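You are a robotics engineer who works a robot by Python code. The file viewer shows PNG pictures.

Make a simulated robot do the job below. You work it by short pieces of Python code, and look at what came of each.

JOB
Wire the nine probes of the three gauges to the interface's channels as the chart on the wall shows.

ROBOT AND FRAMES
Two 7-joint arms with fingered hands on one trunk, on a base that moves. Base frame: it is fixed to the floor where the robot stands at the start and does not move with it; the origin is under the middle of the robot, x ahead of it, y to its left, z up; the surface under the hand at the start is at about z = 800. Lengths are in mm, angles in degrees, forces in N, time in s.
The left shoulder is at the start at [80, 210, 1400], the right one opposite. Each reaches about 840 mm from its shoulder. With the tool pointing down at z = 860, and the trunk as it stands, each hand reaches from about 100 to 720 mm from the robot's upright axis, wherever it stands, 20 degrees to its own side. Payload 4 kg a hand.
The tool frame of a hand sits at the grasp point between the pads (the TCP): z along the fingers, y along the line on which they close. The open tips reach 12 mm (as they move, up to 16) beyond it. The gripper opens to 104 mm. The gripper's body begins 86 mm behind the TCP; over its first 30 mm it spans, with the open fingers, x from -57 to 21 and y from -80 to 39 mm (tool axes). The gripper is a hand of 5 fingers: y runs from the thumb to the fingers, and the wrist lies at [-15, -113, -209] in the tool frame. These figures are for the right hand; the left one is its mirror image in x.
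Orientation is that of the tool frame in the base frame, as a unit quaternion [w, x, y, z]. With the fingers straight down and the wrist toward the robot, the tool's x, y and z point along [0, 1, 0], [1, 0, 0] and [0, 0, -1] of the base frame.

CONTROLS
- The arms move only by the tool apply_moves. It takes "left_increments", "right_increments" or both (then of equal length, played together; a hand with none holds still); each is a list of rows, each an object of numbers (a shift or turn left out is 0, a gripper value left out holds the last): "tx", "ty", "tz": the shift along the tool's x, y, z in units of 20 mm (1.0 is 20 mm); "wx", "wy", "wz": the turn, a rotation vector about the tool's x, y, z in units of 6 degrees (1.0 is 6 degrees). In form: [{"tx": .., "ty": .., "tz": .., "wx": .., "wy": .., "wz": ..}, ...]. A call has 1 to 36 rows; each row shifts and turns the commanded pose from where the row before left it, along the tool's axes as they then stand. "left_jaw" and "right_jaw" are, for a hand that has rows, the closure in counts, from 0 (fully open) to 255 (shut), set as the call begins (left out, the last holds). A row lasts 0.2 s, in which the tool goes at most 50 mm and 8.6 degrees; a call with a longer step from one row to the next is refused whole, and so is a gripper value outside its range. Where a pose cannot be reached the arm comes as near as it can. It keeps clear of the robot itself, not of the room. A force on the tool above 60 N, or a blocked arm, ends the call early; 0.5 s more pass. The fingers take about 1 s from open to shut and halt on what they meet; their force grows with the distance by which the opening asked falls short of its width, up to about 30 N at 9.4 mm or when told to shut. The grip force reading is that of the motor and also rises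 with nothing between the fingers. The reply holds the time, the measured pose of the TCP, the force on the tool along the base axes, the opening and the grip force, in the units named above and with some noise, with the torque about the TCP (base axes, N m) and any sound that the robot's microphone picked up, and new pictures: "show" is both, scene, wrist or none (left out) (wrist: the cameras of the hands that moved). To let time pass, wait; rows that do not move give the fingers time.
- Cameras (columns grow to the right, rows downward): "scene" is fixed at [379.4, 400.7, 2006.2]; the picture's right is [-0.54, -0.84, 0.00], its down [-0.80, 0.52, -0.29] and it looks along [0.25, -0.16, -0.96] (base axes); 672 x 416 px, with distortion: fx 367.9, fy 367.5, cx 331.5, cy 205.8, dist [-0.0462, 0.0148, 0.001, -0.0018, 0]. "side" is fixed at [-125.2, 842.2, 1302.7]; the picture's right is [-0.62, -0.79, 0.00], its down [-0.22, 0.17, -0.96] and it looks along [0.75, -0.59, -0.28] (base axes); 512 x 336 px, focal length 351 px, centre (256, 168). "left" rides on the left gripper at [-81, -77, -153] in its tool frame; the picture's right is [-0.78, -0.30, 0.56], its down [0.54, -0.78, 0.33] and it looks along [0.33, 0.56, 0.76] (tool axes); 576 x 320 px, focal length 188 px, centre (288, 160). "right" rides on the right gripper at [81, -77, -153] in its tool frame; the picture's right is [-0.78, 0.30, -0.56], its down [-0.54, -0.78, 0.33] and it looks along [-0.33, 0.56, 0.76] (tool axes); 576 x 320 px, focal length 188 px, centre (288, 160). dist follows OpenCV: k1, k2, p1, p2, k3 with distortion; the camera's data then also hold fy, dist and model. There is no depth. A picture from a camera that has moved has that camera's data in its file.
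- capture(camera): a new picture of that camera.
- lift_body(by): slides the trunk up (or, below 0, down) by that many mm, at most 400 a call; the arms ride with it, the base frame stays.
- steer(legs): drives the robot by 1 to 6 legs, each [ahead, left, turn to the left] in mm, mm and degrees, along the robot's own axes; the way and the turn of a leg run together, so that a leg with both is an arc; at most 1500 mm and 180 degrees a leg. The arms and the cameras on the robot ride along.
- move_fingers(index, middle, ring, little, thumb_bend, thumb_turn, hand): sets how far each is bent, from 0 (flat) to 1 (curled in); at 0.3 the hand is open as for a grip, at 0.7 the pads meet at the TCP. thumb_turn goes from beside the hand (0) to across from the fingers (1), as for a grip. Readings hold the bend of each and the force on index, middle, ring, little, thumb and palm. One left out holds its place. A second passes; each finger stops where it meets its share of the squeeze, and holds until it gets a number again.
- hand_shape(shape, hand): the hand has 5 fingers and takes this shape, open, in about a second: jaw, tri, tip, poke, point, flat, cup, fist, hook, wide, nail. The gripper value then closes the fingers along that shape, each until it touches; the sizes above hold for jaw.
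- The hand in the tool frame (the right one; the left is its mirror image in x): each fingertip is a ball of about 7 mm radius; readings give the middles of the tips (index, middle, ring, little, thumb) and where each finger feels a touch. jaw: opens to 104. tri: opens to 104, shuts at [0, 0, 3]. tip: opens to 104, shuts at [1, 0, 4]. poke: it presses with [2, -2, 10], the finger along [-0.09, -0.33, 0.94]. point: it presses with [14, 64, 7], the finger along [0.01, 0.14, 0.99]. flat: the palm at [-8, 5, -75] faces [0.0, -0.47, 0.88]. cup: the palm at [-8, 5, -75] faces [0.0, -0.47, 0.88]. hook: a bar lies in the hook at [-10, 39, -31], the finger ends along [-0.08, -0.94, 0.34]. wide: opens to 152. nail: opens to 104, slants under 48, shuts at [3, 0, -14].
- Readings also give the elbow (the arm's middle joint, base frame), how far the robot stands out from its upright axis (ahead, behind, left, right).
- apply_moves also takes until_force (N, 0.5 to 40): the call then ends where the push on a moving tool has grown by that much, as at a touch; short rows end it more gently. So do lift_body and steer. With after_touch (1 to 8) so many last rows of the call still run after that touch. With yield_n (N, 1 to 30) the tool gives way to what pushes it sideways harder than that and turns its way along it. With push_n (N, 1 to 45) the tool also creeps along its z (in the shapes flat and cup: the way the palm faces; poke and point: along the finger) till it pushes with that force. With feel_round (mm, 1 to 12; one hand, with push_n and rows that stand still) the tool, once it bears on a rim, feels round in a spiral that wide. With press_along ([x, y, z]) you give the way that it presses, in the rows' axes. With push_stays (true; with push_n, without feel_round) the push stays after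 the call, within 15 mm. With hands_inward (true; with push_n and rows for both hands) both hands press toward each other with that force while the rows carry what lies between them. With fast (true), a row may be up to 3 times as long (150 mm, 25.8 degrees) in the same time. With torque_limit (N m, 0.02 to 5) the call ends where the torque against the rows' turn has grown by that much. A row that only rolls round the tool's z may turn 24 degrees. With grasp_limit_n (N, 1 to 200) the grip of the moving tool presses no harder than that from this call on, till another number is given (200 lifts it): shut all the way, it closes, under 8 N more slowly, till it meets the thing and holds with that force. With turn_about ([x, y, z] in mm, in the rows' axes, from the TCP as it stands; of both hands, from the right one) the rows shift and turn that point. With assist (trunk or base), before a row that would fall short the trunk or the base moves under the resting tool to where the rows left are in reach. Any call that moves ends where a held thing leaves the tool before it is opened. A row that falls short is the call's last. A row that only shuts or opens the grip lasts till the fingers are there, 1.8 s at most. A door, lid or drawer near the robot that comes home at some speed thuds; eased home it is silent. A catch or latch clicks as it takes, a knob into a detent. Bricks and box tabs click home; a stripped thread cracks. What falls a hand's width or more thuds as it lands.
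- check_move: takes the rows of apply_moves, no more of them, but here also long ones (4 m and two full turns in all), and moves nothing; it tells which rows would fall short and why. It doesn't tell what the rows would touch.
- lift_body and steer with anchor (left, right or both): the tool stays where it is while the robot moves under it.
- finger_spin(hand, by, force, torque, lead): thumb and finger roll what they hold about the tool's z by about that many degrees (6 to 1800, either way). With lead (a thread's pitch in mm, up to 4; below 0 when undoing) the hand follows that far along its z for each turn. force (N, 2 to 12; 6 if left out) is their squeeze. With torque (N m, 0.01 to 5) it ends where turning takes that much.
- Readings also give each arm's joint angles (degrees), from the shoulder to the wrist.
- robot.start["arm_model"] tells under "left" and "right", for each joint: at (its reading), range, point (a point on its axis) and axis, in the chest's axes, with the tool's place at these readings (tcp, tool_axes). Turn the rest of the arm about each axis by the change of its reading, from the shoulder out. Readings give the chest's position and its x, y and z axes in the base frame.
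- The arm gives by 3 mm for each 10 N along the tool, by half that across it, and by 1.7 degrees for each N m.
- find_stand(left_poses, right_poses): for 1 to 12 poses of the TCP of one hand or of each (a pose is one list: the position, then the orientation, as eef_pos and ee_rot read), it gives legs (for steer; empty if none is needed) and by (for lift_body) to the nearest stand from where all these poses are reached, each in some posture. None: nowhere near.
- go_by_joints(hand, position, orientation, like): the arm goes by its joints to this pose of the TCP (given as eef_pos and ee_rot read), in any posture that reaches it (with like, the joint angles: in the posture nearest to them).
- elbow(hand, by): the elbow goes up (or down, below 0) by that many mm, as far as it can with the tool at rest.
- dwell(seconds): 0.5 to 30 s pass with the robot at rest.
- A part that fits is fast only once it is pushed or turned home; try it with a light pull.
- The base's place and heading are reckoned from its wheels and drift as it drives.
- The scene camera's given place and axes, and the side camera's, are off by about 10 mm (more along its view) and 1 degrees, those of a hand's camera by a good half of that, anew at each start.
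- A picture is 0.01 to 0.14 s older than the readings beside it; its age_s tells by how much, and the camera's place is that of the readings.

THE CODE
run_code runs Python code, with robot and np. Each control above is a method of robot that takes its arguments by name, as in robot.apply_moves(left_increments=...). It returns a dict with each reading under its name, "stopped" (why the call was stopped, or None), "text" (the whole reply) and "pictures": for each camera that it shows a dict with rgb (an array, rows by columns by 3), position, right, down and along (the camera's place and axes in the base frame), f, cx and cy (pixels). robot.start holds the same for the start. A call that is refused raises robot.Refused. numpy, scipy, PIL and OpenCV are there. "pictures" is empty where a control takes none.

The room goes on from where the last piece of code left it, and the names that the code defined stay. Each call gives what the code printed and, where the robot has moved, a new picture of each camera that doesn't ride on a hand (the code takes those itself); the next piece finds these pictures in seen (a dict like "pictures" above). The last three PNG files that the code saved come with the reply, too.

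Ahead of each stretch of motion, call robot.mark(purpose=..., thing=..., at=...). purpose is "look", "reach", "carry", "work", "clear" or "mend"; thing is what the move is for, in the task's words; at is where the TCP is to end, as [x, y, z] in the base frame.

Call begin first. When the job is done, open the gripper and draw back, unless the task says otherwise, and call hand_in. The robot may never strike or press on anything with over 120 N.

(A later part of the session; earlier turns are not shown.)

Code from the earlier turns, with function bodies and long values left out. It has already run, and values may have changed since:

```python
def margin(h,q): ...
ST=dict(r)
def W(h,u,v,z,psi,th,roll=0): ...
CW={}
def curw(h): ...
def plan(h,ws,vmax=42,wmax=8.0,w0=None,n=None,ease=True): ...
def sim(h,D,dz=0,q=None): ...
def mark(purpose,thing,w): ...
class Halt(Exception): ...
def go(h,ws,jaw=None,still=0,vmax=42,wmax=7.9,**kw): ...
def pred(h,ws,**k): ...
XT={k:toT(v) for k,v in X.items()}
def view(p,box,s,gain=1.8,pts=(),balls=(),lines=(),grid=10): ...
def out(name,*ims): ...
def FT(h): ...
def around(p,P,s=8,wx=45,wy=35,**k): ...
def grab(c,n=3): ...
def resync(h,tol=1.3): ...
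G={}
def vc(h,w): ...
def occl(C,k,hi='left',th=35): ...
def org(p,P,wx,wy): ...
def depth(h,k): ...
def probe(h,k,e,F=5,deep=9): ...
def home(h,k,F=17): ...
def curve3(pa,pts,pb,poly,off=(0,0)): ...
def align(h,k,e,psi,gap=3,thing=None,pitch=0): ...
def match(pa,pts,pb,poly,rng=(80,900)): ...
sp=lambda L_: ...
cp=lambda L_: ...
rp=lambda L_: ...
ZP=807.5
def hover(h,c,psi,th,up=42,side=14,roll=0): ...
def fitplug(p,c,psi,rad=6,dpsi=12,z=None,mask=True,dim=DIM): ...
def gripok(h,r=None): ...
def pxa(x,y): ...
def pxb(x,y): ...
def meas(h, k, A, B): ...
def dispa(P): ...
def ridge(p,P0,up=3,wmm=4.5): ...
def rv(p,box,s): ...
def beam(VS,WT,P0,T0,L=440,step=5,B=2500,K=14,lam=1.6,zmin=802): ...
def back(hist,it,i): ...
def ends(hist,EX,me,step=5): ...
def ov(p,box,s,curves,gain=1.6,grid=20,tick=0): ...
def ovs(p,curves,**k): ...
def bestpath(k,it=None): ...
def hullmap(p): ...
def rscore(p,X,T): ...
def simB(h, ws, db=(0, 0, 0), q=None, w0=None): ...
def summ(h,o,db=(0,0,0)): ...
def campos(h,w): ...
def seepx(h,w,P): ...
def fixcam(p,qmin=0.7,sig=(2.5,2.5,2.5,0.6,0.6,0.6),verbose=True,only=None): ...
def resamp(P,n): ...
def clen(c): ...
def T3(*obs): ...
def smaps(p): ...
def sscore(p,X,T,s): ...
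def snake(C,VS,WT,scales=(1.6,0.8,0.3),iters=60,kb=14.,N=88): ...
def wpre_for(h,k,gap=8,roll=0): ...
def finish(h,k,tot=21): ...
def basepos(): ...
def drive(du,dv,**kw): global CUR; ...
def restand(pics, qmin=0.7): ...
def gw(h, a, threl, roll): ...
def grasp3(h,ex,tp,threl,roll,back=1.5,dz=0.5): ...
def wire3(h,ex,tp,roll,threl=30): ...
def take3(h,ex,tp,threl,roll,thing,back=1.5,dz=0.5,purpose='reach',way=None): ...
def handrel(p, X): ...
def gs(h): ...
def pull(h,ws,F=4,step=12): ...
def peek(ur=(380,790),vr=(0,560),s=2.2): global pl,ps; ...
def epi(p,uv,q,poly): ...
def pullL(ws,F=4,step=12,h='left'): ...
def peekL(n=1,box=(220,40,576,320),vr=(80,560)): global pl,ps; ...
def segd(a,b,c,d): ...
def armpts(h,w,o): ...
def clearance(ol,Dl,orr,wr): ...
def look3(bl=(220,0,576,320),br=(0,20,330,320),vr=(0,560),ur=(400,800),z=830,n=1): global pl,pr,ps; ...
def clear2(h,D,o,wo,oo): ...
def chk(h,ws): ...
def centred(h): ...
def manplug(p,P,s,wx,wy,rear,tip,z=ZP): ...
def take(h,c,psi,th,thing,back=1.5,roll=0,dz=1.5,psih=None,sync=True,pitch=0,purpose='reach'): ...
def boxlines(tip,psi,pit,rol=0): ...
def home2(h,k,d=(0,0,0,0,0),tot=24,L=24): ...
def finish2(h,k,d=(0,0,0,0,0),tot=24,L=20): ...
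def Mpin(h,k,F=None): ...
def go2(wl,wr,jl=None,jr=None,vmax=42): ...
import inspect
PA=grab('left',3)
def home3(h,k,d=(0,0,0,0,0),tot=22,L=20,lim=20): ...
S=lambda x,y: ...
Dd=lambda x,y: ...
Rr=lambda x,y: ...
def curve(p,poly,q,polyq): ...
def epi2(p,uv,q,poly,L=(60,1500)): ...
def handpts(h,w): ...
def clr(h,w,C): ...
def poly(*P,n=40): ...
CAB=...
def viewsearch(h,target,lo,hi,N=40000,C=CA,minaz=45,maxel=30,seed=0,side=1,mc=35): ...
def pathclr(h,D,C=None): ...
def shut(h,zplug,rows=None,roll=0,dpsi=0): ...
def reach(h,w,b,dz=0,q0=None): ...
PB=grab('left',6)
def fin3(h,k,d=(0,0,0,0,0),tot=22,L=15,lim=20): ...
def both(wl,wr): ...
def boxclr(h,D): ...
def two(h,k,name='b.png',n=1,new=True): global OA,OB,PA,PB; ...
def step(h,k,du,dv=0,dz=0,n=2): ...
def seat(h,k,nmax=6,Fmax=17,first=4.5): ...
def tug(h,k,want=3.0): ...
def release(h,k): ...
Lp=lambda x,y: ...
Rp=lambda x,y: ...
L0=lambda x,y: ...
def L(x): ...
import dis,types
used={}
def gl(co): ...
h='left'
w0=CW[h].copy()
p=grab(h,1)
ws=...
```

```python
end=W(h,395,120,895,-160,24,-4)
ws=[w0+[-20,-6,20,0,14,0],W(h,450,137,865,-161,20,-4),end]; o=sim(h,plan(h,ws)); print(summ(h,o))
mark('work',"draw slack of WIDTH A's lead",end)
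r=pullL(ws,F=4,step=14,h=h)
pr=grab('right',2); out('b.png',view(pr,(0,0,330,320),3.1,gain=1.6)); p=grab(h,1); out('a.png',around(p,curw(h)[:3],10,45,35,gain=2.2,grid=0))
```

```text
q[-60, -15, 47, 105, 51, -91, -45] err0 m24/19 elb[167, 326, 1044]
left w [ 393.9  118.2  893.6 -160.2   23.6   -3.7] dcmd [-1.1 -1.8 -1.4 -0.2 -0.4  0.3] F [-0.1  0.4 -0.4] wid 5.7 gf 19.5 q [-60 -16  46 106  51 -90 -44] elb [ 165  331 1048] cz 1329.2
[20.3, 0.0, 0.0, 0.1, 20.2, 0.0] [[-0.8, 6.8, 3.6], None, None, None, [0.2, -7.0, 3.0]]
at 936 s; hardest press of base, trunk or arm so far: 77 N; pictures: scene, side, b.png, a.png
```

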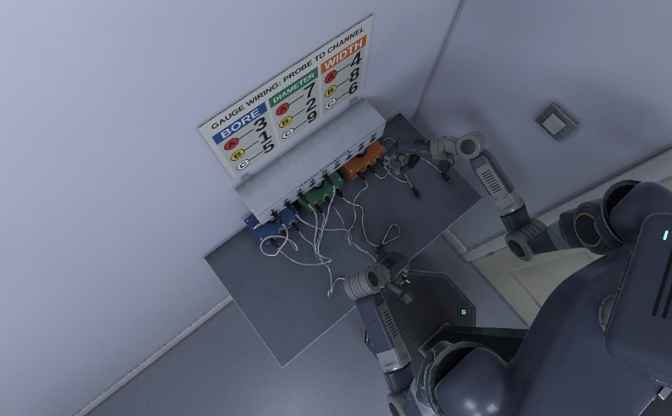

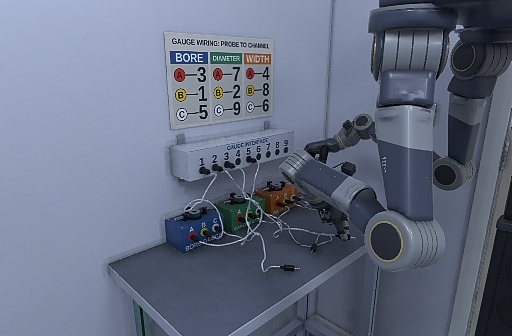

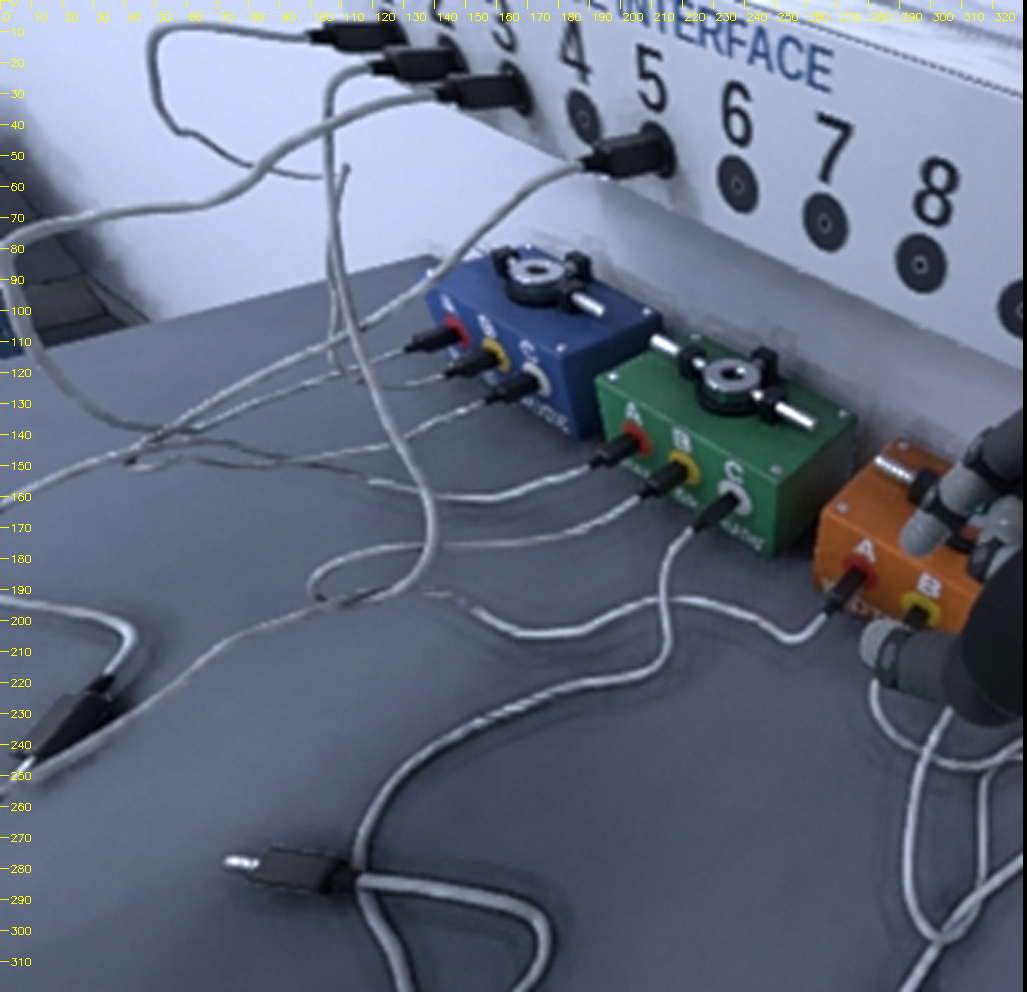

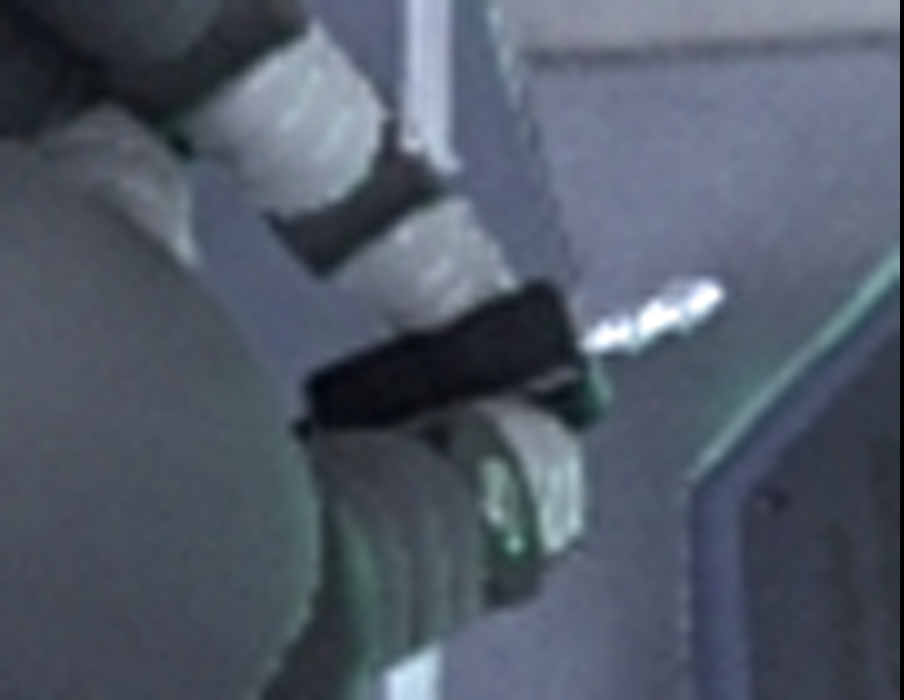

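```python
resync(h,1.8); wp=wpre_for(h,'I4',11,-12); print(wp,G[h])
ws=[W(h,435,112,950,-120,20,-6),W(h,520,130,1012,-60,17,-10),W(h,625,160,1042,-14,16,-12),wp]
pred(h,ws); D=plan(h,ws); print([a[0] for a in pathclr(h,D)],boxclr(h,[wp,wp+[28,0,0,0,0,0]])); chk(h,ws)
o=sim(h,D); orr=sim('right',[CW['right']]); print(clear2(h,D,o,CW['right'],orr[0]))
```

```text
[ 708.   173.2 1033.4   -0.    16.4  -12. ] {'th': 16.35836526949405, 'dz': 0.7131411251131112, 'roll': -5, 'dpsi': 0.0, 'back': -0.5}
 pred left n 22 q [-47.7  48.9  45.4  77.5 -60.5 -96.3  89.3] err 0.0 minmargin 5 elb [ 363.1   84.8 1121.6] elb vmin 85 elb zmin 1029 wrist [ 634.8  103.  1249.1]
[128, 132, 137, 136, 131, 128, 125, 123, 122, 120, 116, 114, 107, 101, 96, 88, 78, 67, 52, 32, 14, 12] [30, 2]
22 every row is in reach
(192, 13, (1, 3), (1, 3))
at 936 s; hardest press of base, trunk or arm so far: 77 N; pictures: scene, side
```

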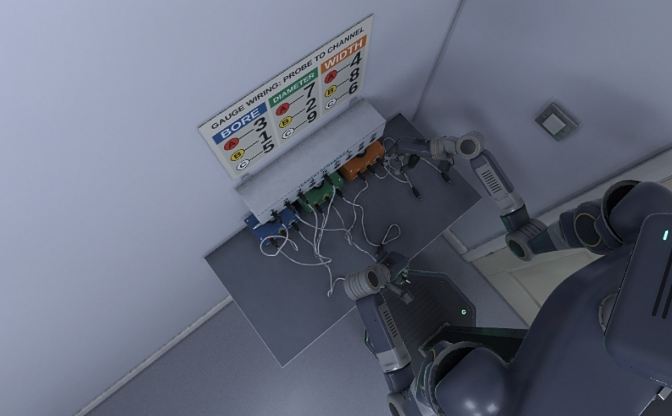

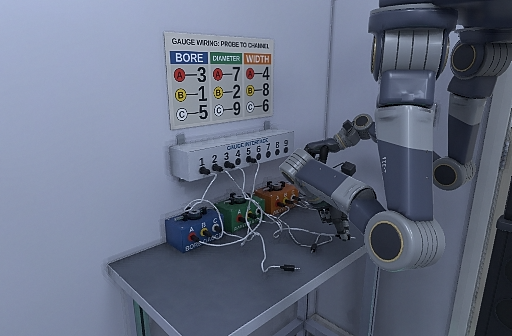

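```python
mark('carry',"WIDTH A's free plug to channel 4",wp)
go(h,ws); print(gripok(h),ST['left_touch'],ST['left_finger forces'])
two(h,'I4'); out('a.png',view(PB,(0,0,330,320),3.1,gain=1.6))
```

```text
left w [ 709.8  174.7 1033.5    0.5   16.   -11.7] dcmd [ 1.8  1.5  0.1  0.5 -0.3  0.3] F [-0.5  0.1 -0.4] wid 5.0 gf 19.5 q [ -38   44   27   78  -49 -104   95] elb [ 375  129 1101] cz 1328.8
True [[-0.4, 4.5, 3.9], None, None, None, [-0.4, -8.3, 2.1]] [18.7, 0.0, 0.1, 0.1, 18.7, 0.0]
model hole A [672. 222.] B [1417.  313.] touch [-0.4, 4.5, 3.9] [-0.4, -8.3, 2.1] 18.7
at 941 s; hardest press of base, trunk or arm so far: 77 N; pictures: scene, side, b.png, a.png
```

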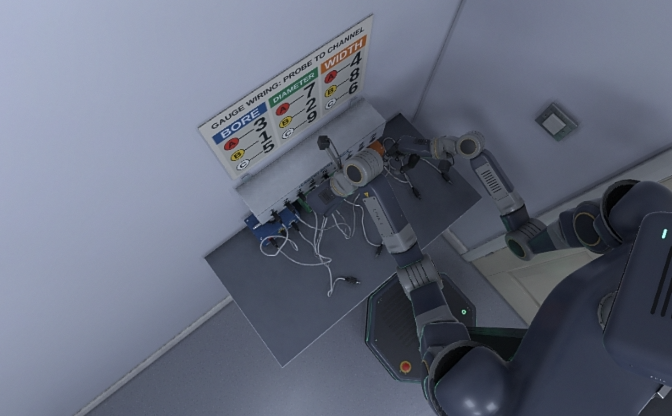

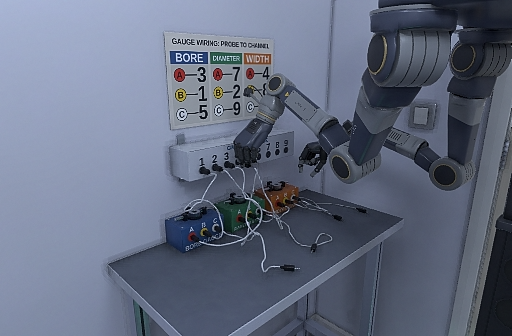

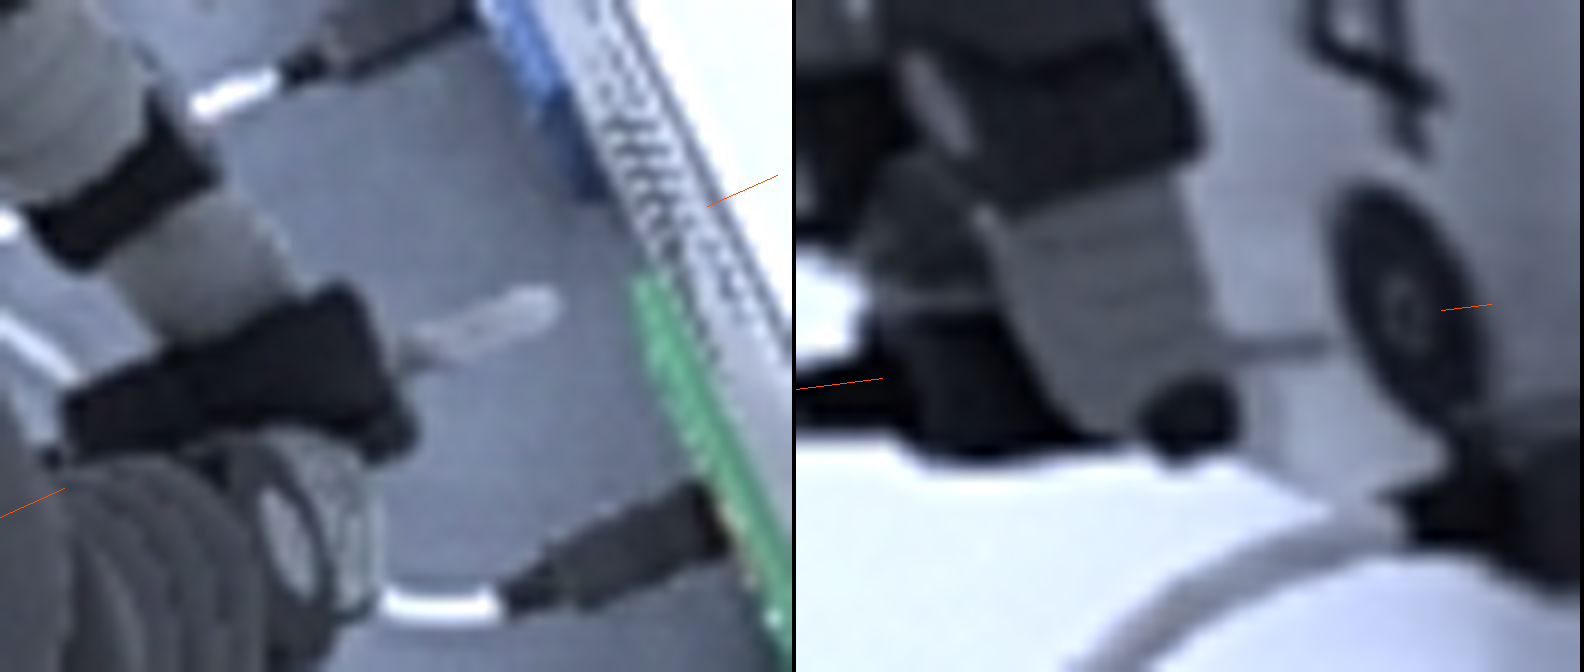

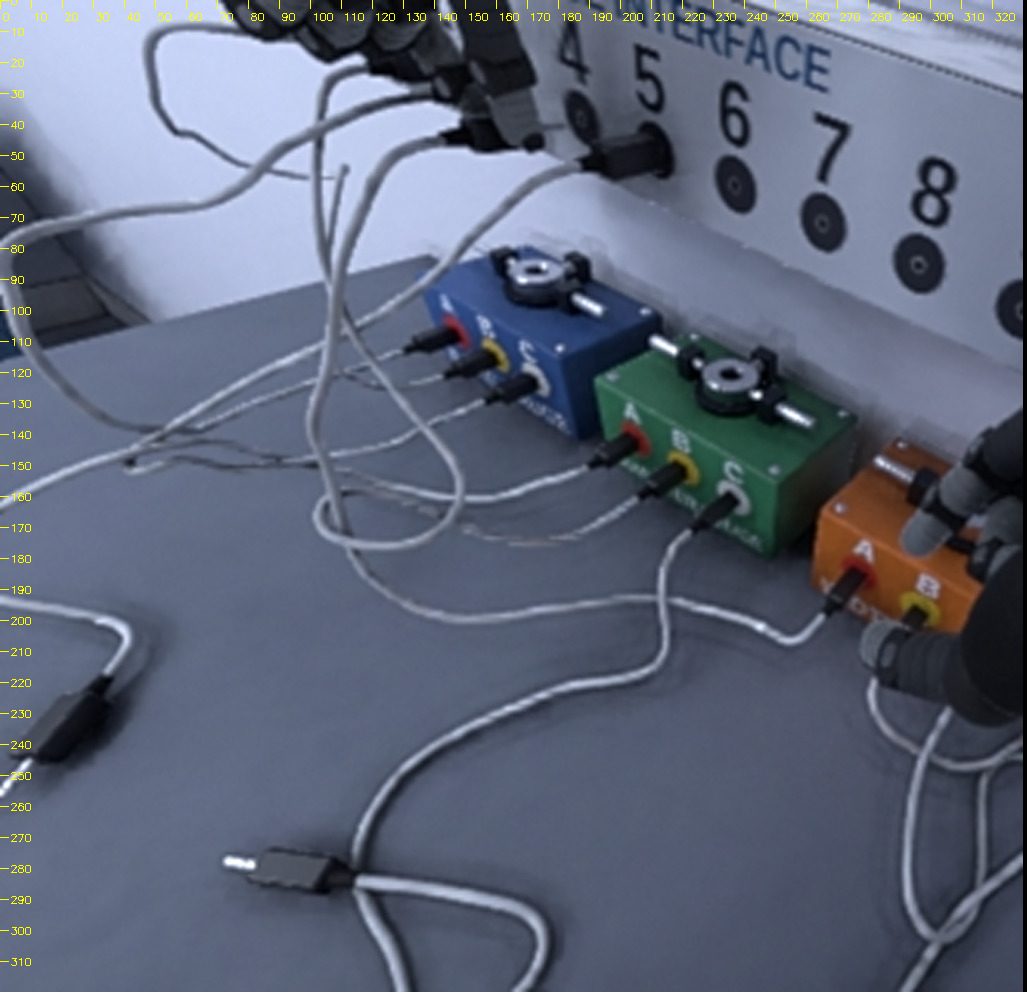

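```python
def refview(ks,P,s=9,wx=60,wy=58):
    ln=[]
    for k in ks: ln+=[[XT[k]+[-37.5,0,0],XT[k]+[-26.5,0,0]],[XT[k]+[-26.5,-6,0],XT[k]+[-26.5,6,0]],[XT[k]+[-0.5,-12,0],XT[k]+[-0.5,12,0]],[XT[k]+[-3,0,0],XT[k]+[3,0,0]]]
    out('a.png',around(PA,P,s,wx,wy,gain=2.2,grid=0,lines=ln))
refview(['I3','I4','I5'],XT['I4']+[-20,0,0],9,50,66)
```

```text
at 941 s; hardest press of base, trunk or arm so far: 77 N; pictures: a.png
```

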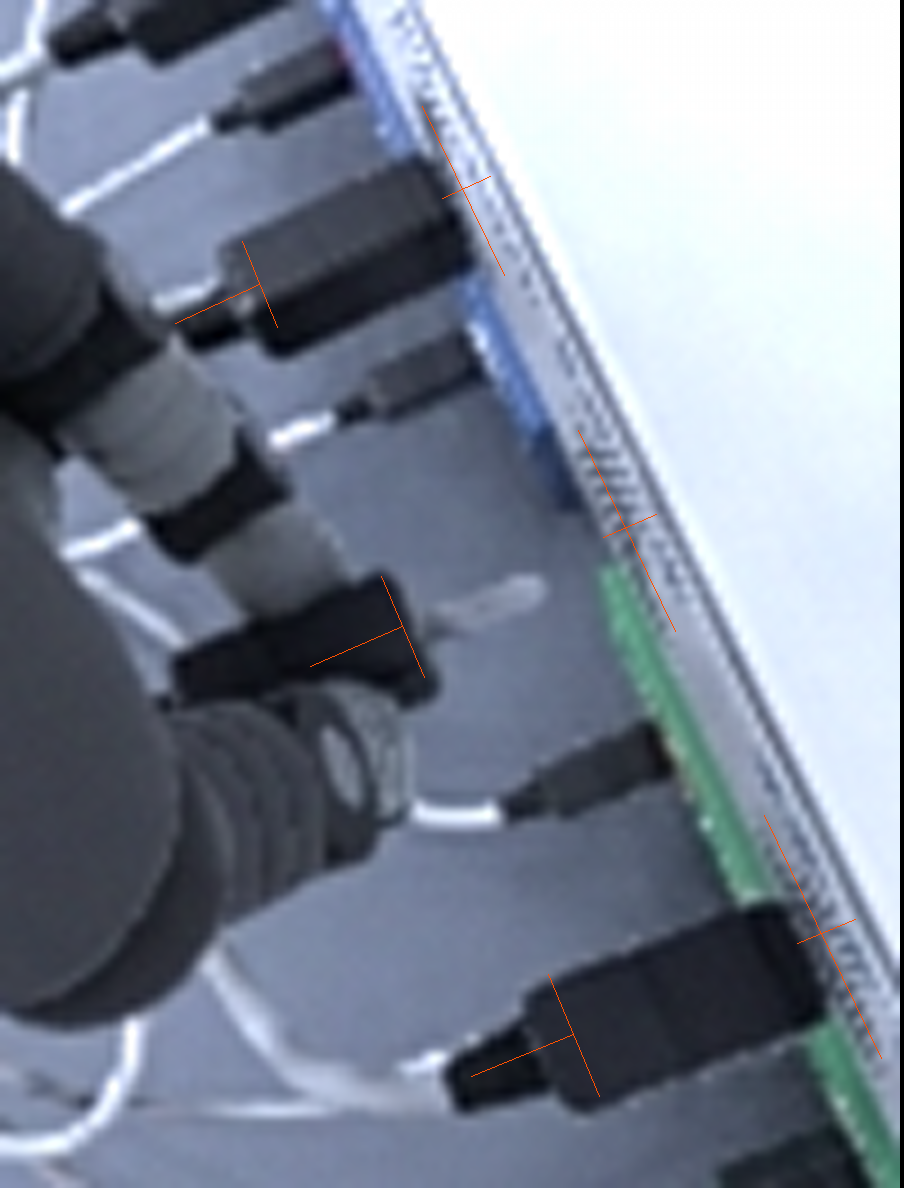

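```python
e,psi,pit=meas(h,'I4',[(651,247),(559,298),(45,465)],[(1400,310),(1336,337),(800,397)])
align(h,'I4',e,psi*0.8,2.5,pitch=pit*0.7); two(h,'I4')
```

```text
tip [-8.5 -0.3 -1.5] res [-0.3 -0.1  0.2  0.1] psi -6.1 pitch 1.4
left w [ 716.6  172.3 1036.1    5.2   15.2  -11.6] dcmd [ 2.6  1.2  0.8  0.4 -0.1  0.4] F [-0.3 -0.6 -1.1] wid 5.0 gf 19.9 q [ -37   47   27   73  -51 -106  100] elb [ 388  125 1111] cz 1328.8
model hole A [678. 240.] B [1406.  316.] touch [-1.3, 5.3, 4.1] [0.1, -8.0, 3.0] 18.7
at 942 s; hardest press of base, trunk or arm so far: 77 N; pictures: scene, side, b.png
```

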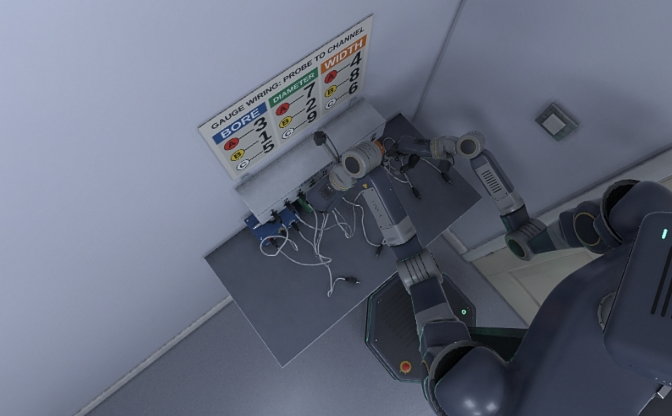

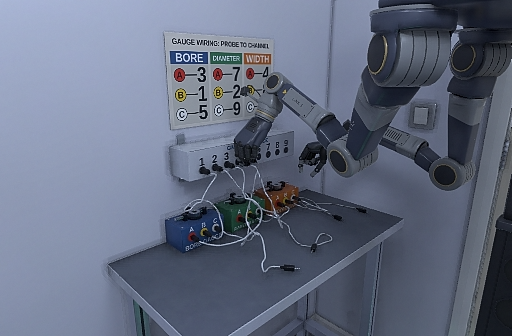

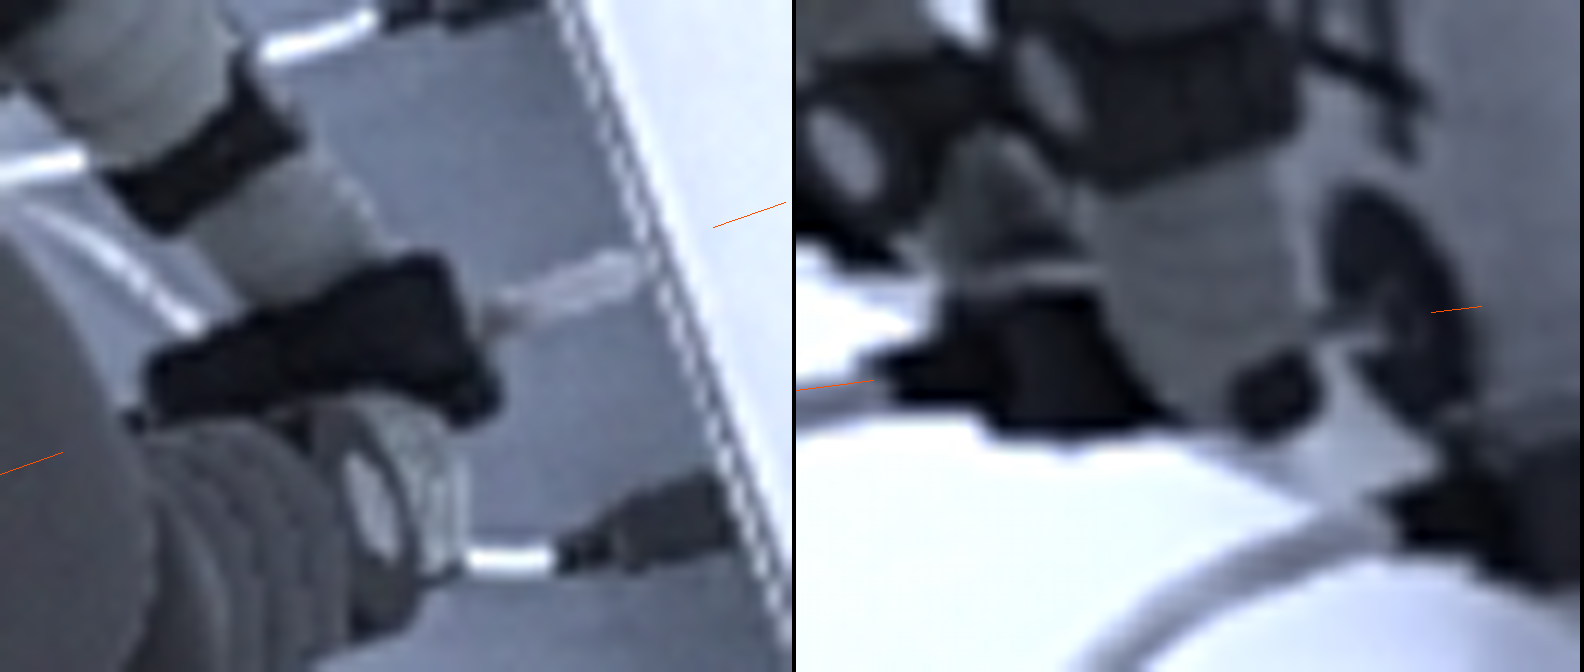

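```python
dep,r=probe(h,'I4',np.array([-2.0,0.3,-0.5]),5,deep=10)
print(ST['left_touch'],Mpin(h,'I4'),FT(h))
if dep<4.5: two(h,'I4'); raise Halt('not in')
ok=seat(h,'I4'); print(ok); two(h,'I4')
```

```text
left w [ 726.3  172.7 1034.9    5.3   15.1  -11.7] dcmd [ 1.3  1.9 -0.9  0.5 -0.3  0.3] F [-2.6  0.3  0. ] wid 5.1 gf 19.9 q [ -36   48   27   70  -51 -105  100] elb [ 396  127 1117] cz 1328.8
probe: tip depth 7.7 free 18.9
[[-1.6, 4.7, 3.2], None, None, None, [0.2, -8.1, 3.0]] [21.  5. -5.] [-2.6  0.3  0. ]
  du,dv,dz 4.5 -0.6 1.0
left w [ 728.2  173.4 1036.1    5.4   14.9  -11.7] dcmd [-1.3  3.2 -0.7  0.5 -0.5  0.3] F [-7.   0.4  0.2] wid 5.1 gf 20.3 q [ -36   49   27   69  -51 -104  100] elb [ 398  125 1118] cz 1328.8
  step -17.7 F [-7.   0.4  0.2] M [-17.  14. -11.] 
   [-1.9, 4.8, 3.7] [0.4, -8.2, 2.5] 19.6
  du,dv,dz 4.5 -0.5 1.2
left w [ 730.9  174.4 1035.4    5.6   14.6  -11.6] dcmd [-3.1  4.7 -2.6  0.8 -0.7  0.4] F [-13.2   1.6  -1.1] wid 5.0 gf 20.2 q [ -35   50   27   67  -51 -104  100] elb [ 399  127 1122] cz 1329.3
  step -15.5 F [-13.2   1.6  -1.1] M [-21.  -1.  28.] 
   [-1.5, 6.0, 3.9] [2.1, -7.2, 2.9] 20.5
  du,dv,dz 3.0 -1.4 0.6
left w [ 734.3  172.3 1035.6    5.8   14.6  -11.6] dcmd [-2.7  3.9 -2.9  0.9 -0.7  0.4] F [-12.1   3.9  -3.5] wid 4.9 gf 19.6 q [ -35   50   27   66  -51 -104  101] elb [ 403  124 1122] cz 1329.3
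  step -12.8 F [-12.1   3.9  -3.5] M [ -5. -58. -34.] 
   [-1.7, 6.4, 3.8] [1.2, -7.2, 2.8] 21.2
  du,dv,dz 3.0 0.7 -1.1
   > heard: snap
left w [ 735.3  173.1 1036.3    5.6   14.6  -11.6] dcmd [-4.7  4.  -1.1  0.8 -0.7  0.4] F [-14.4   2.9  -1.6] wid 5.0 gf 20.0 q [ -35   51   27   66  -51 -104  101] elb [ 405  127 1128] cz 1329.3
  step -12.1 F [-14.4   2.9  -1.6] M [-14. -65. -23.] snap
True
model hole A [672. 250.] B [1415.  311.] touch [-0.6, 5.4, 4.3] [1.2, -6.6, 3.4] 20.9
at 948 s; hardest press of base, trunk or arm so far: 77 N; pictures: scene, side, b.png
```

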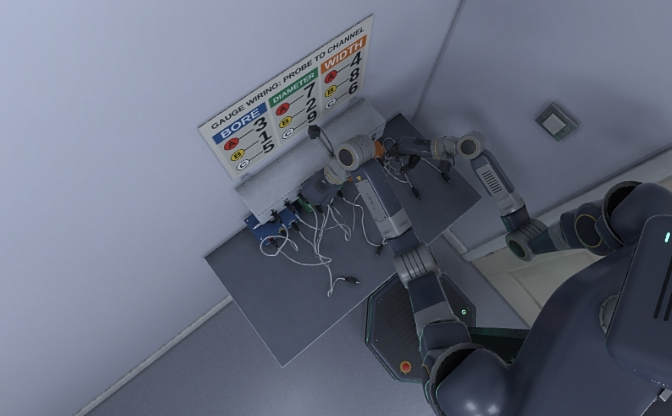

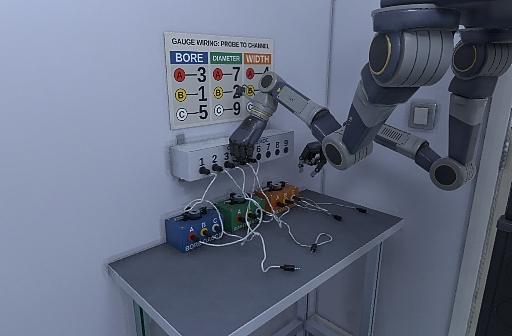

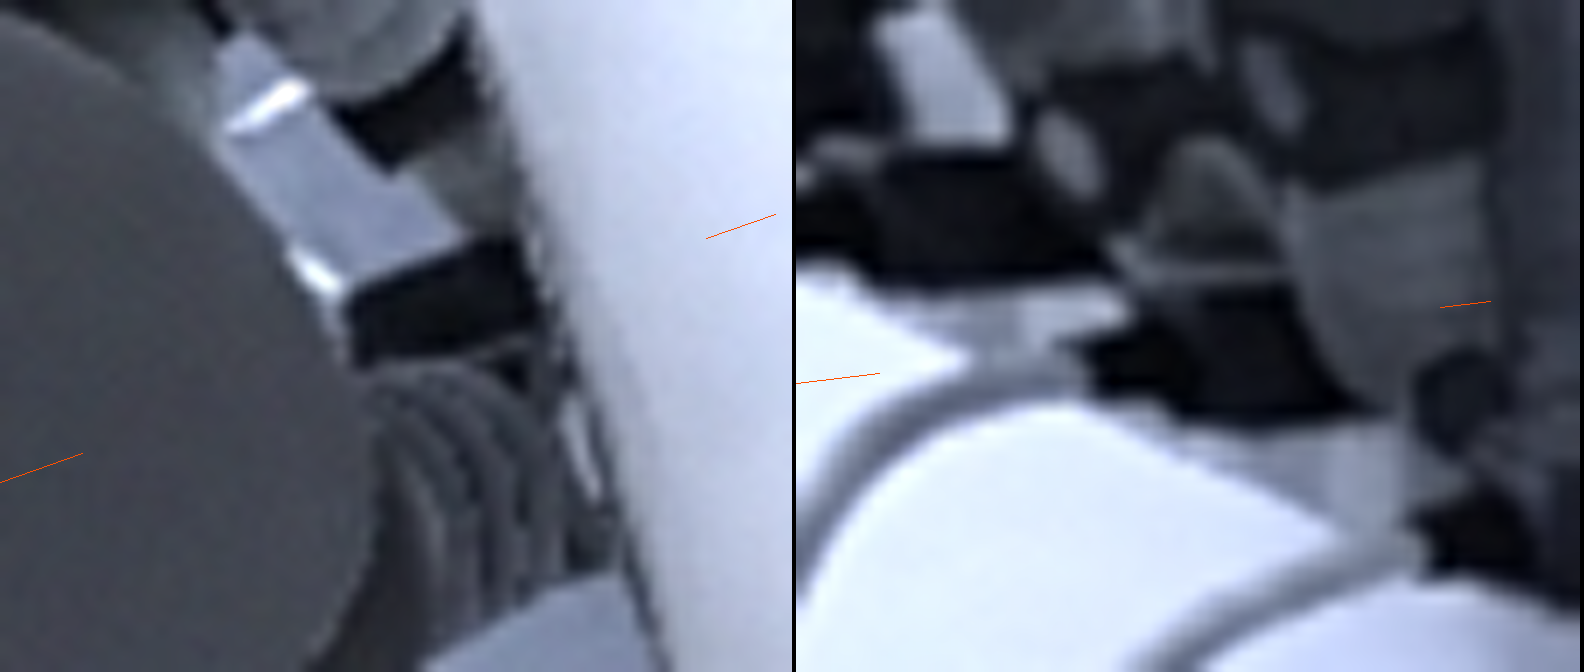

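```python
tug(h,'I4'); release(h,'I4')
CAB['M2']=poly((710,-10,843),(685,0,845),(670,60,830),(620,110,820),(590,165,870),(610,170,930),(660,172,1010),(710,172,1031))
CAB['M3']=poly((710,260,1031),(696,259,1027),(681,252,1010),(663,237,978),(647,219,944),(637,190,912),(625,150,884),(590,150,870),(580,185,870),(630,160,855),(710,128,843))
CAB['M1']=poly((710,86,843),(650,60,840),(600,85,815),(545,110,804),(510,80,804),(500,20,804),(535,5,804),(515,80,808))
CA=np.vstack(list(CAB.values()))
wL7=W('left',725,40,1034,0,15,-12); PL_,rL=handpts('left',wL7); PL2,rL2=handpts('left',W('left',520,-30,1040,-105,39,-6)); PL_=np.vstack([PL_,PL2]); rL=np.r_[rL,rL2]
vs=viewsearch('right',XT['I7'],[520,-280,900,30,0,-30],[700,-80,1080,130,60,30],N=80000,minaz=52,maxel=24,side=-1,seed=2)
k=0
for z,w,az,el in vs[:800]:
    P_,r_=handpts('right',w); dm=(np.linalg.norm(P_[:,None]-PL_[None],axis=2)-r_[:,None]-rL[None]).min()
    a=seepx('right',w,XT['I7'])
    if dm<45 or a[0]<60 or a[1]<35 or (P_[:,1]-r_).min()<-370 or el<10: continue
    o=sim('right',plan('right',[w],n=6))
    if max(a_[1] for a_ in o)<1 and margin('right',o[-1][0]).min()>10 and o[-1][2][1]>-290:
        print(np.round(w),z,round(az),round(el),round(dm),np.round(campos('right',w)[0]),a,summ('right',o),np.round(o[-1][3])); k+=1
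        if k>11: break
```

```text
left w [ 731.4  172.2 1034.5    5.1   15.6  -11.6] dcmd [ 5.   0.8 -0.4  0.2  0.2  0.4] F [ 6.6  0.7 -0.9] wid 5.0 gf 20.1 q [ -36   49   27   70  -50 -104  100] elb [ 397  128 1117] cz 1329.3
tug 13.6 F [ 6.6  0.7 -0.9] moved -3.8
released 26.5 [-0.  -0.1  0.1] None
[671. -85. 934.  59.  51.  25.] 155.0 58 21 88 [ 635. -142. 1111.] [ 84. 156. 155.] q[23, 7, -17, 91, 30, -63, 48] err0 m52/49 elb[247, -178, 1028] [ 539. -206. 1091.]
[ 651. -106.  936.   78.   41.   18.] 158.0 55 22 98 [ 623. -140. 1121.] [103.  57. 158.] q[28, 13, -18, 89, 35, -76, 22] err0 m39/39 elb[273, -194, 1032] [ 559. -239. 1113.]
[630. -87. 932.  71.  47.  27.] 159.0 54 20 82 [ 616. -143. 1112.] [ 92.  73. 159.] q[27, 8, -17, 92, 36, -76, 34] err0 m39/39 elb[249, -181, 1029] [ 537. -229. 1100.]
[ 648. -119.  924.   77.   49.   25.] 163.0 62 17 124 [ 633. -179. 1103.] [ 70.  81. 163.] q[31, 14, -15, 83, 42, -77, 23] err0 m38/38 elb[275, -197, 1033] [ 562. -270. 1087.]
[ 686. -110.  953.   44.   51.   29.] 165.0 63 23 96 [ 644. -166. 1130.] [ 89. 243. 165.] q[21, 7, -15, 96, 21, -64, 67] err0 m51/48 elb[246, -177, 1028] [ 534. -202. 1113.]
[ 657. -131.  950.   62.   43.   17.] 166.0 56 23 107 [ 615. -159. 1133.] [ 61. 130. 166.] q[28, 7, -15, 97, 27, -70, 35] err0 m45/45 elb[246, -179, 1028] [ 527. -235. 1120.]
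[ 643. -109.  928.   71.   49.   24.] 167.0 58 17 107 [ 619. -168. 1107.] [ 77.  96. 167.] q[29, 9, -15, 89, 39, -73, 29] err0 m42/42 elb[252, -183, 1029] [ 539. -252. 1089.]
[ 651. -108.  940.   50.   52.   23.] 169.0 53 19 81 [ 598. -155. 1116.] [ 69. 179. 169.] q[25, -2, -16, 100, 23, -58, 54] err0 m47/47 elb[203, -158, 1029] [ 493. -202. 1092.]
[ 631. -103.  919.   76.   52.   25.] 169.0 57 14 109 [ 610. -172. 1094.] [ 86.  70. 169.] q[31, 8, -15, 87, 44, -74, 23] err0 m41/41 elb[249, -181, 1029] [ 536. -260. 1072.]
[637. -94. 915.  92.  55.  22.] 172.0 60 13 118 [ 626. -173. 1087.] [128.  35. 172.] q[31, 17, -17, 75, 53, -79, 9] err0 m36/36 elb[286, -204, 1035] [ 577. -276. 1057.]
[ 667. -123.  948.   50.   52.   20.] 173.0 55 20 96 [ 606. -165. 1122.] [ 72. 201. 173.] q[26, 0, -15, 99, 24, -56, 52] err0 m48/48 elb[213, -163, 1028] [ 502. -212. 1095.]
[653. -93. 937.  65.  51.  20.] 173.0 54 20 87 [ 610. -147. 1113.] [100. 119. 173.] q[27, 4, -16, 94, 35, -64, 35] err0 m51/48 elb[233, -172, 1028] [ 523. -222. 1089.]
at 951 s; hardest press of base, trunk or arm so far: 77 N; pictures: scene, side
```

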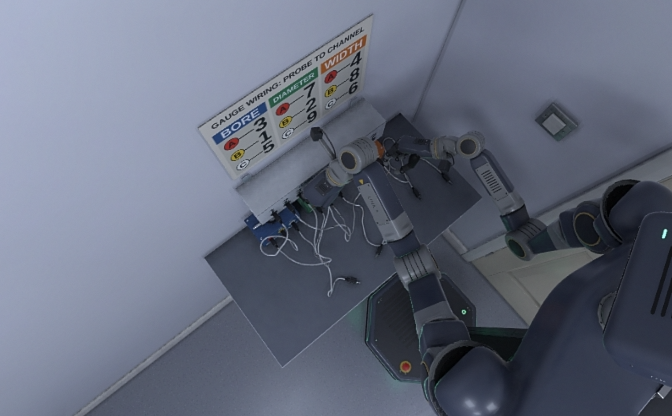

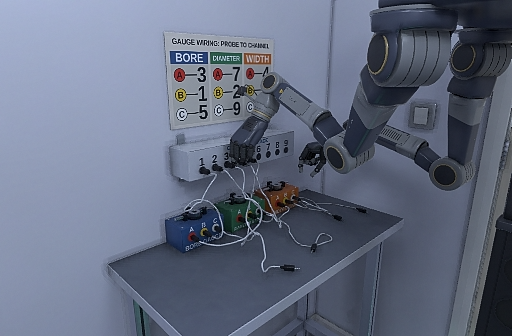

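```python
src=inspect.getsource(tug).replace('*0.76','*(0.62 if k[0]=="I" else 0.72)'); exec(src)
wVR=W('right',650,-115,932,72,46,22); cQ=np.array([486,231,ZP]); wg,wh=hover('left',cQ,-145,14,up=44,side=10)
w0=CW['left'].copy()
wl=[w0+[-10,2,28,0,0,0],W('left',610,165,1085,-25,15,-8),W('left',490,190,985,-95,14,-2),wh]
wr=[wVR]; both(wl,wr); print(pathclr('left',[wh,wg]))
```

```text
21 L q[-77, -31, 71, 93, 67, -71, -55] err0 m30/8 elb[173, 404, 1074] 
   R q[31, 11, -18, 89, 37, -74, 28] err0 m41/41 elb[262, -191, 1030] elb vmin -192 wrist [ 548. -251. 1099.]
L [20, 35, 47, 59, 70, 79, 86, 93, 98, 102, 105, 98, 89, 77, 65, 53, 41, 25, 12, 7, 5]
R [123, 122, 122, 121, 121, 120, 120, 120, 120, 120, 121, 121, 122, 122, 123, 124, 125, 126, 127, 129, 129]
arms (214, 0, (0, 1), (1, 3)) box L [16, 51, 75, 94, 110, 124, 137, 151, 161, 171, 180, 188, 194, 197, 199, 198, 196, 194, 192, 190, 188] R [34, 34, 33, 33, 32, 33, 34, 36, 38, 42, 46, 50, 55, 60, 66, 71, 77, 81, 80, 79, 79]
[(5, 0, 13, [565.0, 264.0, 931.0]), (1, 1, 13, [566.0, 255.0, 911.0])]
at 951 s; hardest press of base, trunk or arm so far: 77 N; pictures: none, as the robot has not moved
```

```python
wg,wh=hover('left',cQ,-145,11,up=44,side=10); wl[-1]=wh; wl[-2]=W('left',485,190,985,-95,12,-2)
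mark('reach',"DIAMETER A's free plug",wg)
go2(wl,wr)
p=grab('left',2); pr=grab('right',3)
out('a.png',around(p,cQ,12,50,38,gain=2.0,grid=0)); out('b.png',view(pr,(0,0,330,320),3.1,gain=1.6))
```

```text
left w [ 483.4  243.6  857.9 -144.6   11.1   -0.1] dcmd [ 0.9  2.9  0.8  0.4  0.1 -0.1] F [ 0.4 -0.3  0. ] wid 26.5 gf 0.0 q [-83 -43  63  96  75 -56 -49] elb [ 183  461 1117] cz 1329.6
right w [ 648.7 -116.4  933.6   72.    46.2   21.9] dcmd [-1.3 -1.4  1.6  0.   0.2 -0.1] F [-0.8 -0.9 -0.5] wid 26.0 gf 0.1 q [ 28  10 -14  89  37 -74  26] elb [ 261 -185 1032] cz 1329.6
at 956 s; hardest press of base, trunk or arm so far: 77 N; pictures: scene, side, a.png, b.png
```

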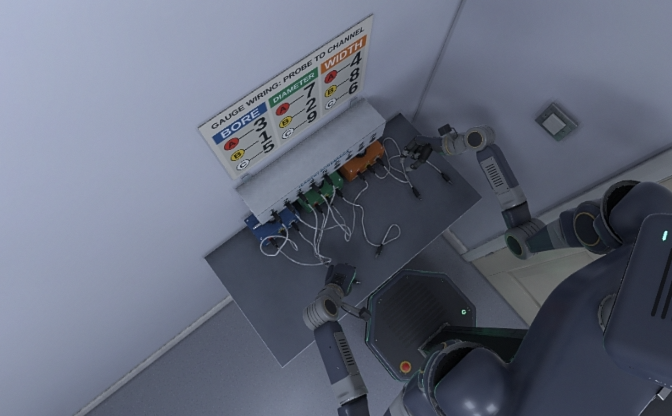

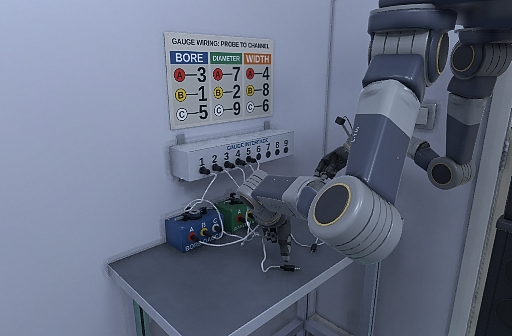

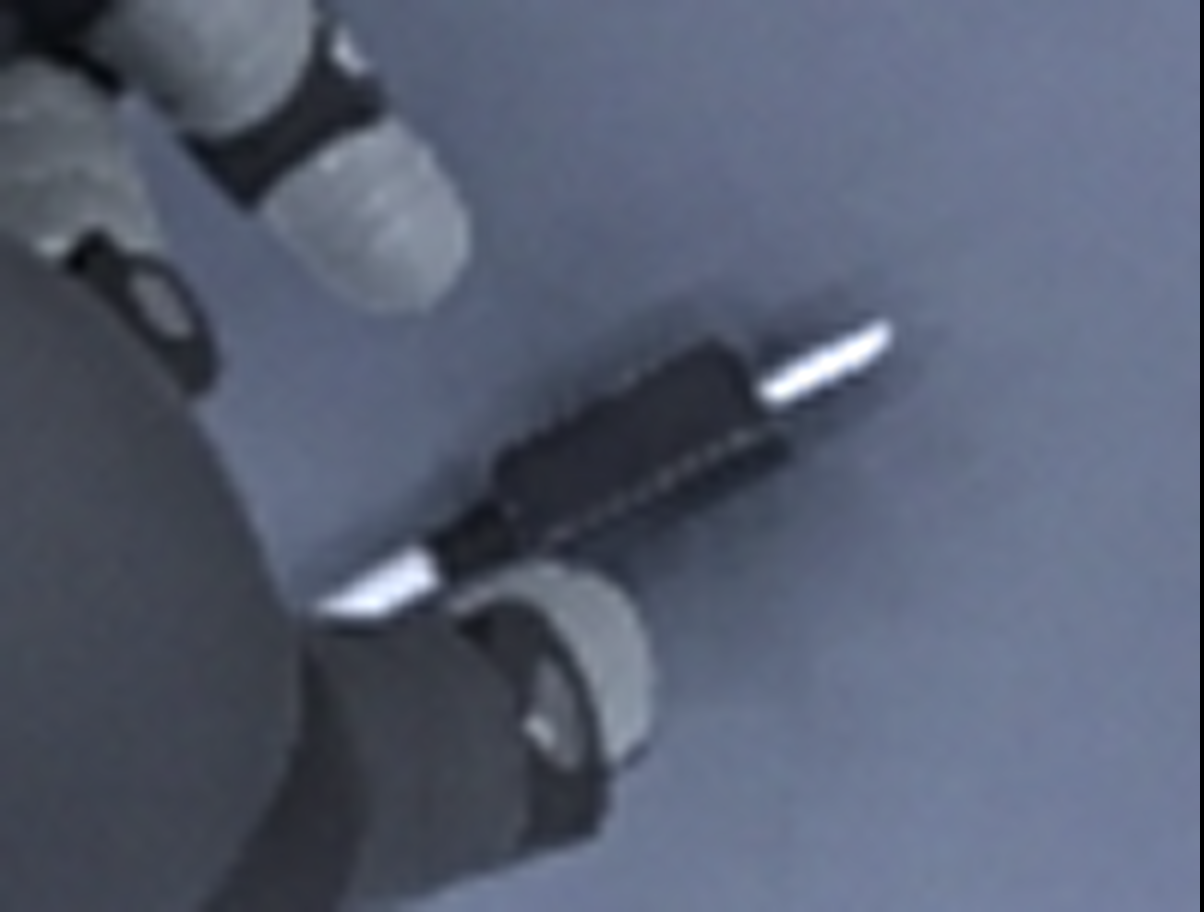

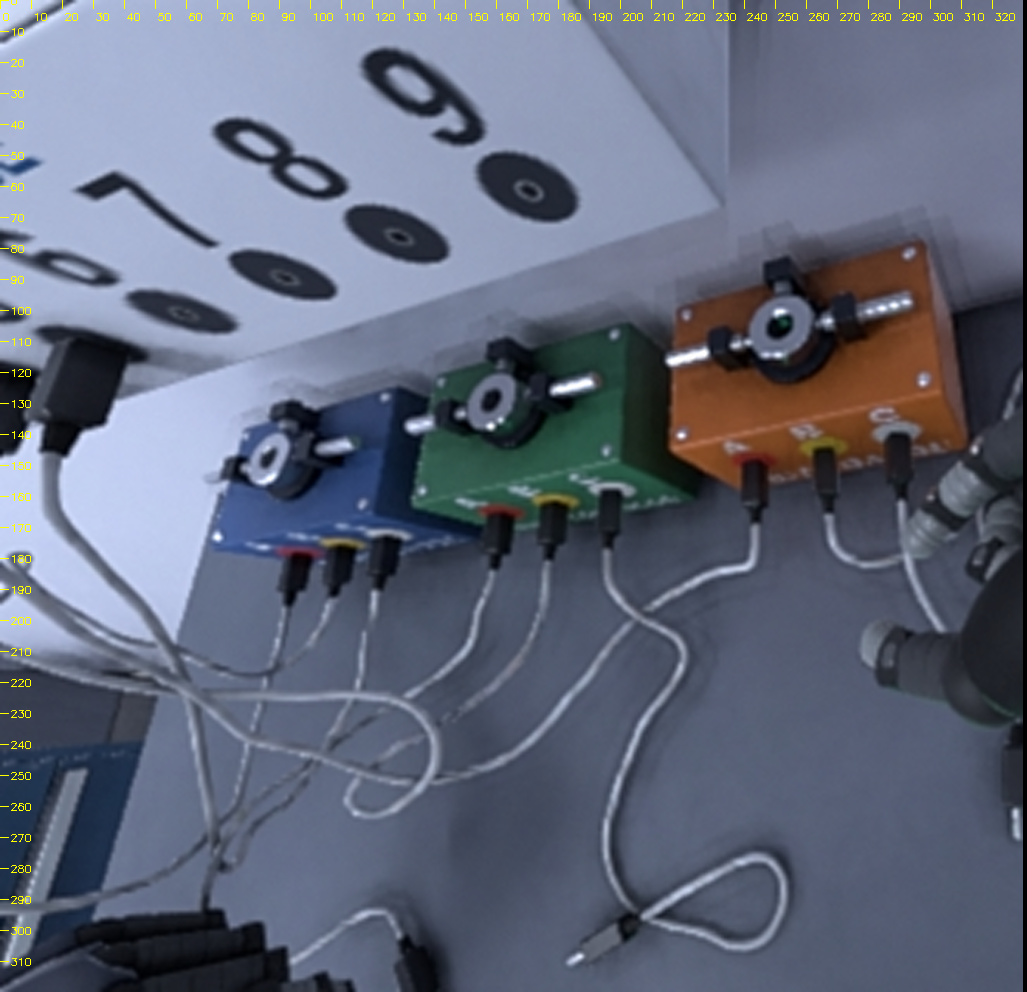

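```python
c,psi=manplug(p,cQ,12,50,38,(428,566),(892,328))
take(h,c,psi,11,"DIAMETER A's free plug",back=2.0)
w0=CW[h].copy()
ws=[w0+[-14,-14,28,4,6,0],W(h,470,120,915,-125,26,-3),W(h,490,20,1000,-112,34,-6)]
pred(h,ws); chk(h,ws); D=plan(h,ws); print([a[0] for a in pathclr(h,D)]); orr=sim('right',[CW['right']]); print(clear2(h,D,sim(h,D),CW['right'],orr[0]))
p=grab(h,1); out('a.png',around(p,w0[:3],10,45,35,gain=2.2,grid=0))
```

```text
manual [482.  229.9 807.5] -143.1 len 52.8
left w [ 482.7  230.8  811.8 -143.    10.9   -0.5] dcmd [-1.5 -0.7 -0.8  0.1 -0.1 -0.5] F [-0.9 -0.3  0.4] wid 26.5 gf 0.2 q [-84 -39  59  89  73 -50 -52] elb [ 186  447 1103] cz 1329.2
grip 9.7 [17.3, 0.0, 0.0, 0.0, 17.4, 0.0] [[-0.1, 7.9, 3.0], None, None, None, [-0.1, -4.2, 3.3]] [0.8 0.3 0. ]
{'th': 10.919954437088132, 'dz': 1.595284765368092, 'roll': 0, 'dpsi': 0.0} [483.  228.9 809.1]
pinch middle [-0.1  1.9  3.1]
 pred left n 9 q [-64.9  -1.5  44.3 116.3  29.  -80.8  15.9] err 0.0 minmargin 28 elb [ 203.9  268.4 1030. ] elb vmin 268 elb zmin 1030 wrist [ 449.9  175.8 1176. ]
9 every row is in reach
[12, 18, 38, 56, 66, 80, 97, 114, 122]
(217, 8, (1, 2), (1, 2))
at 961 s; hardest press of base, trunk or arm so far: 77 N; pictures: scene, side, a.png
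```

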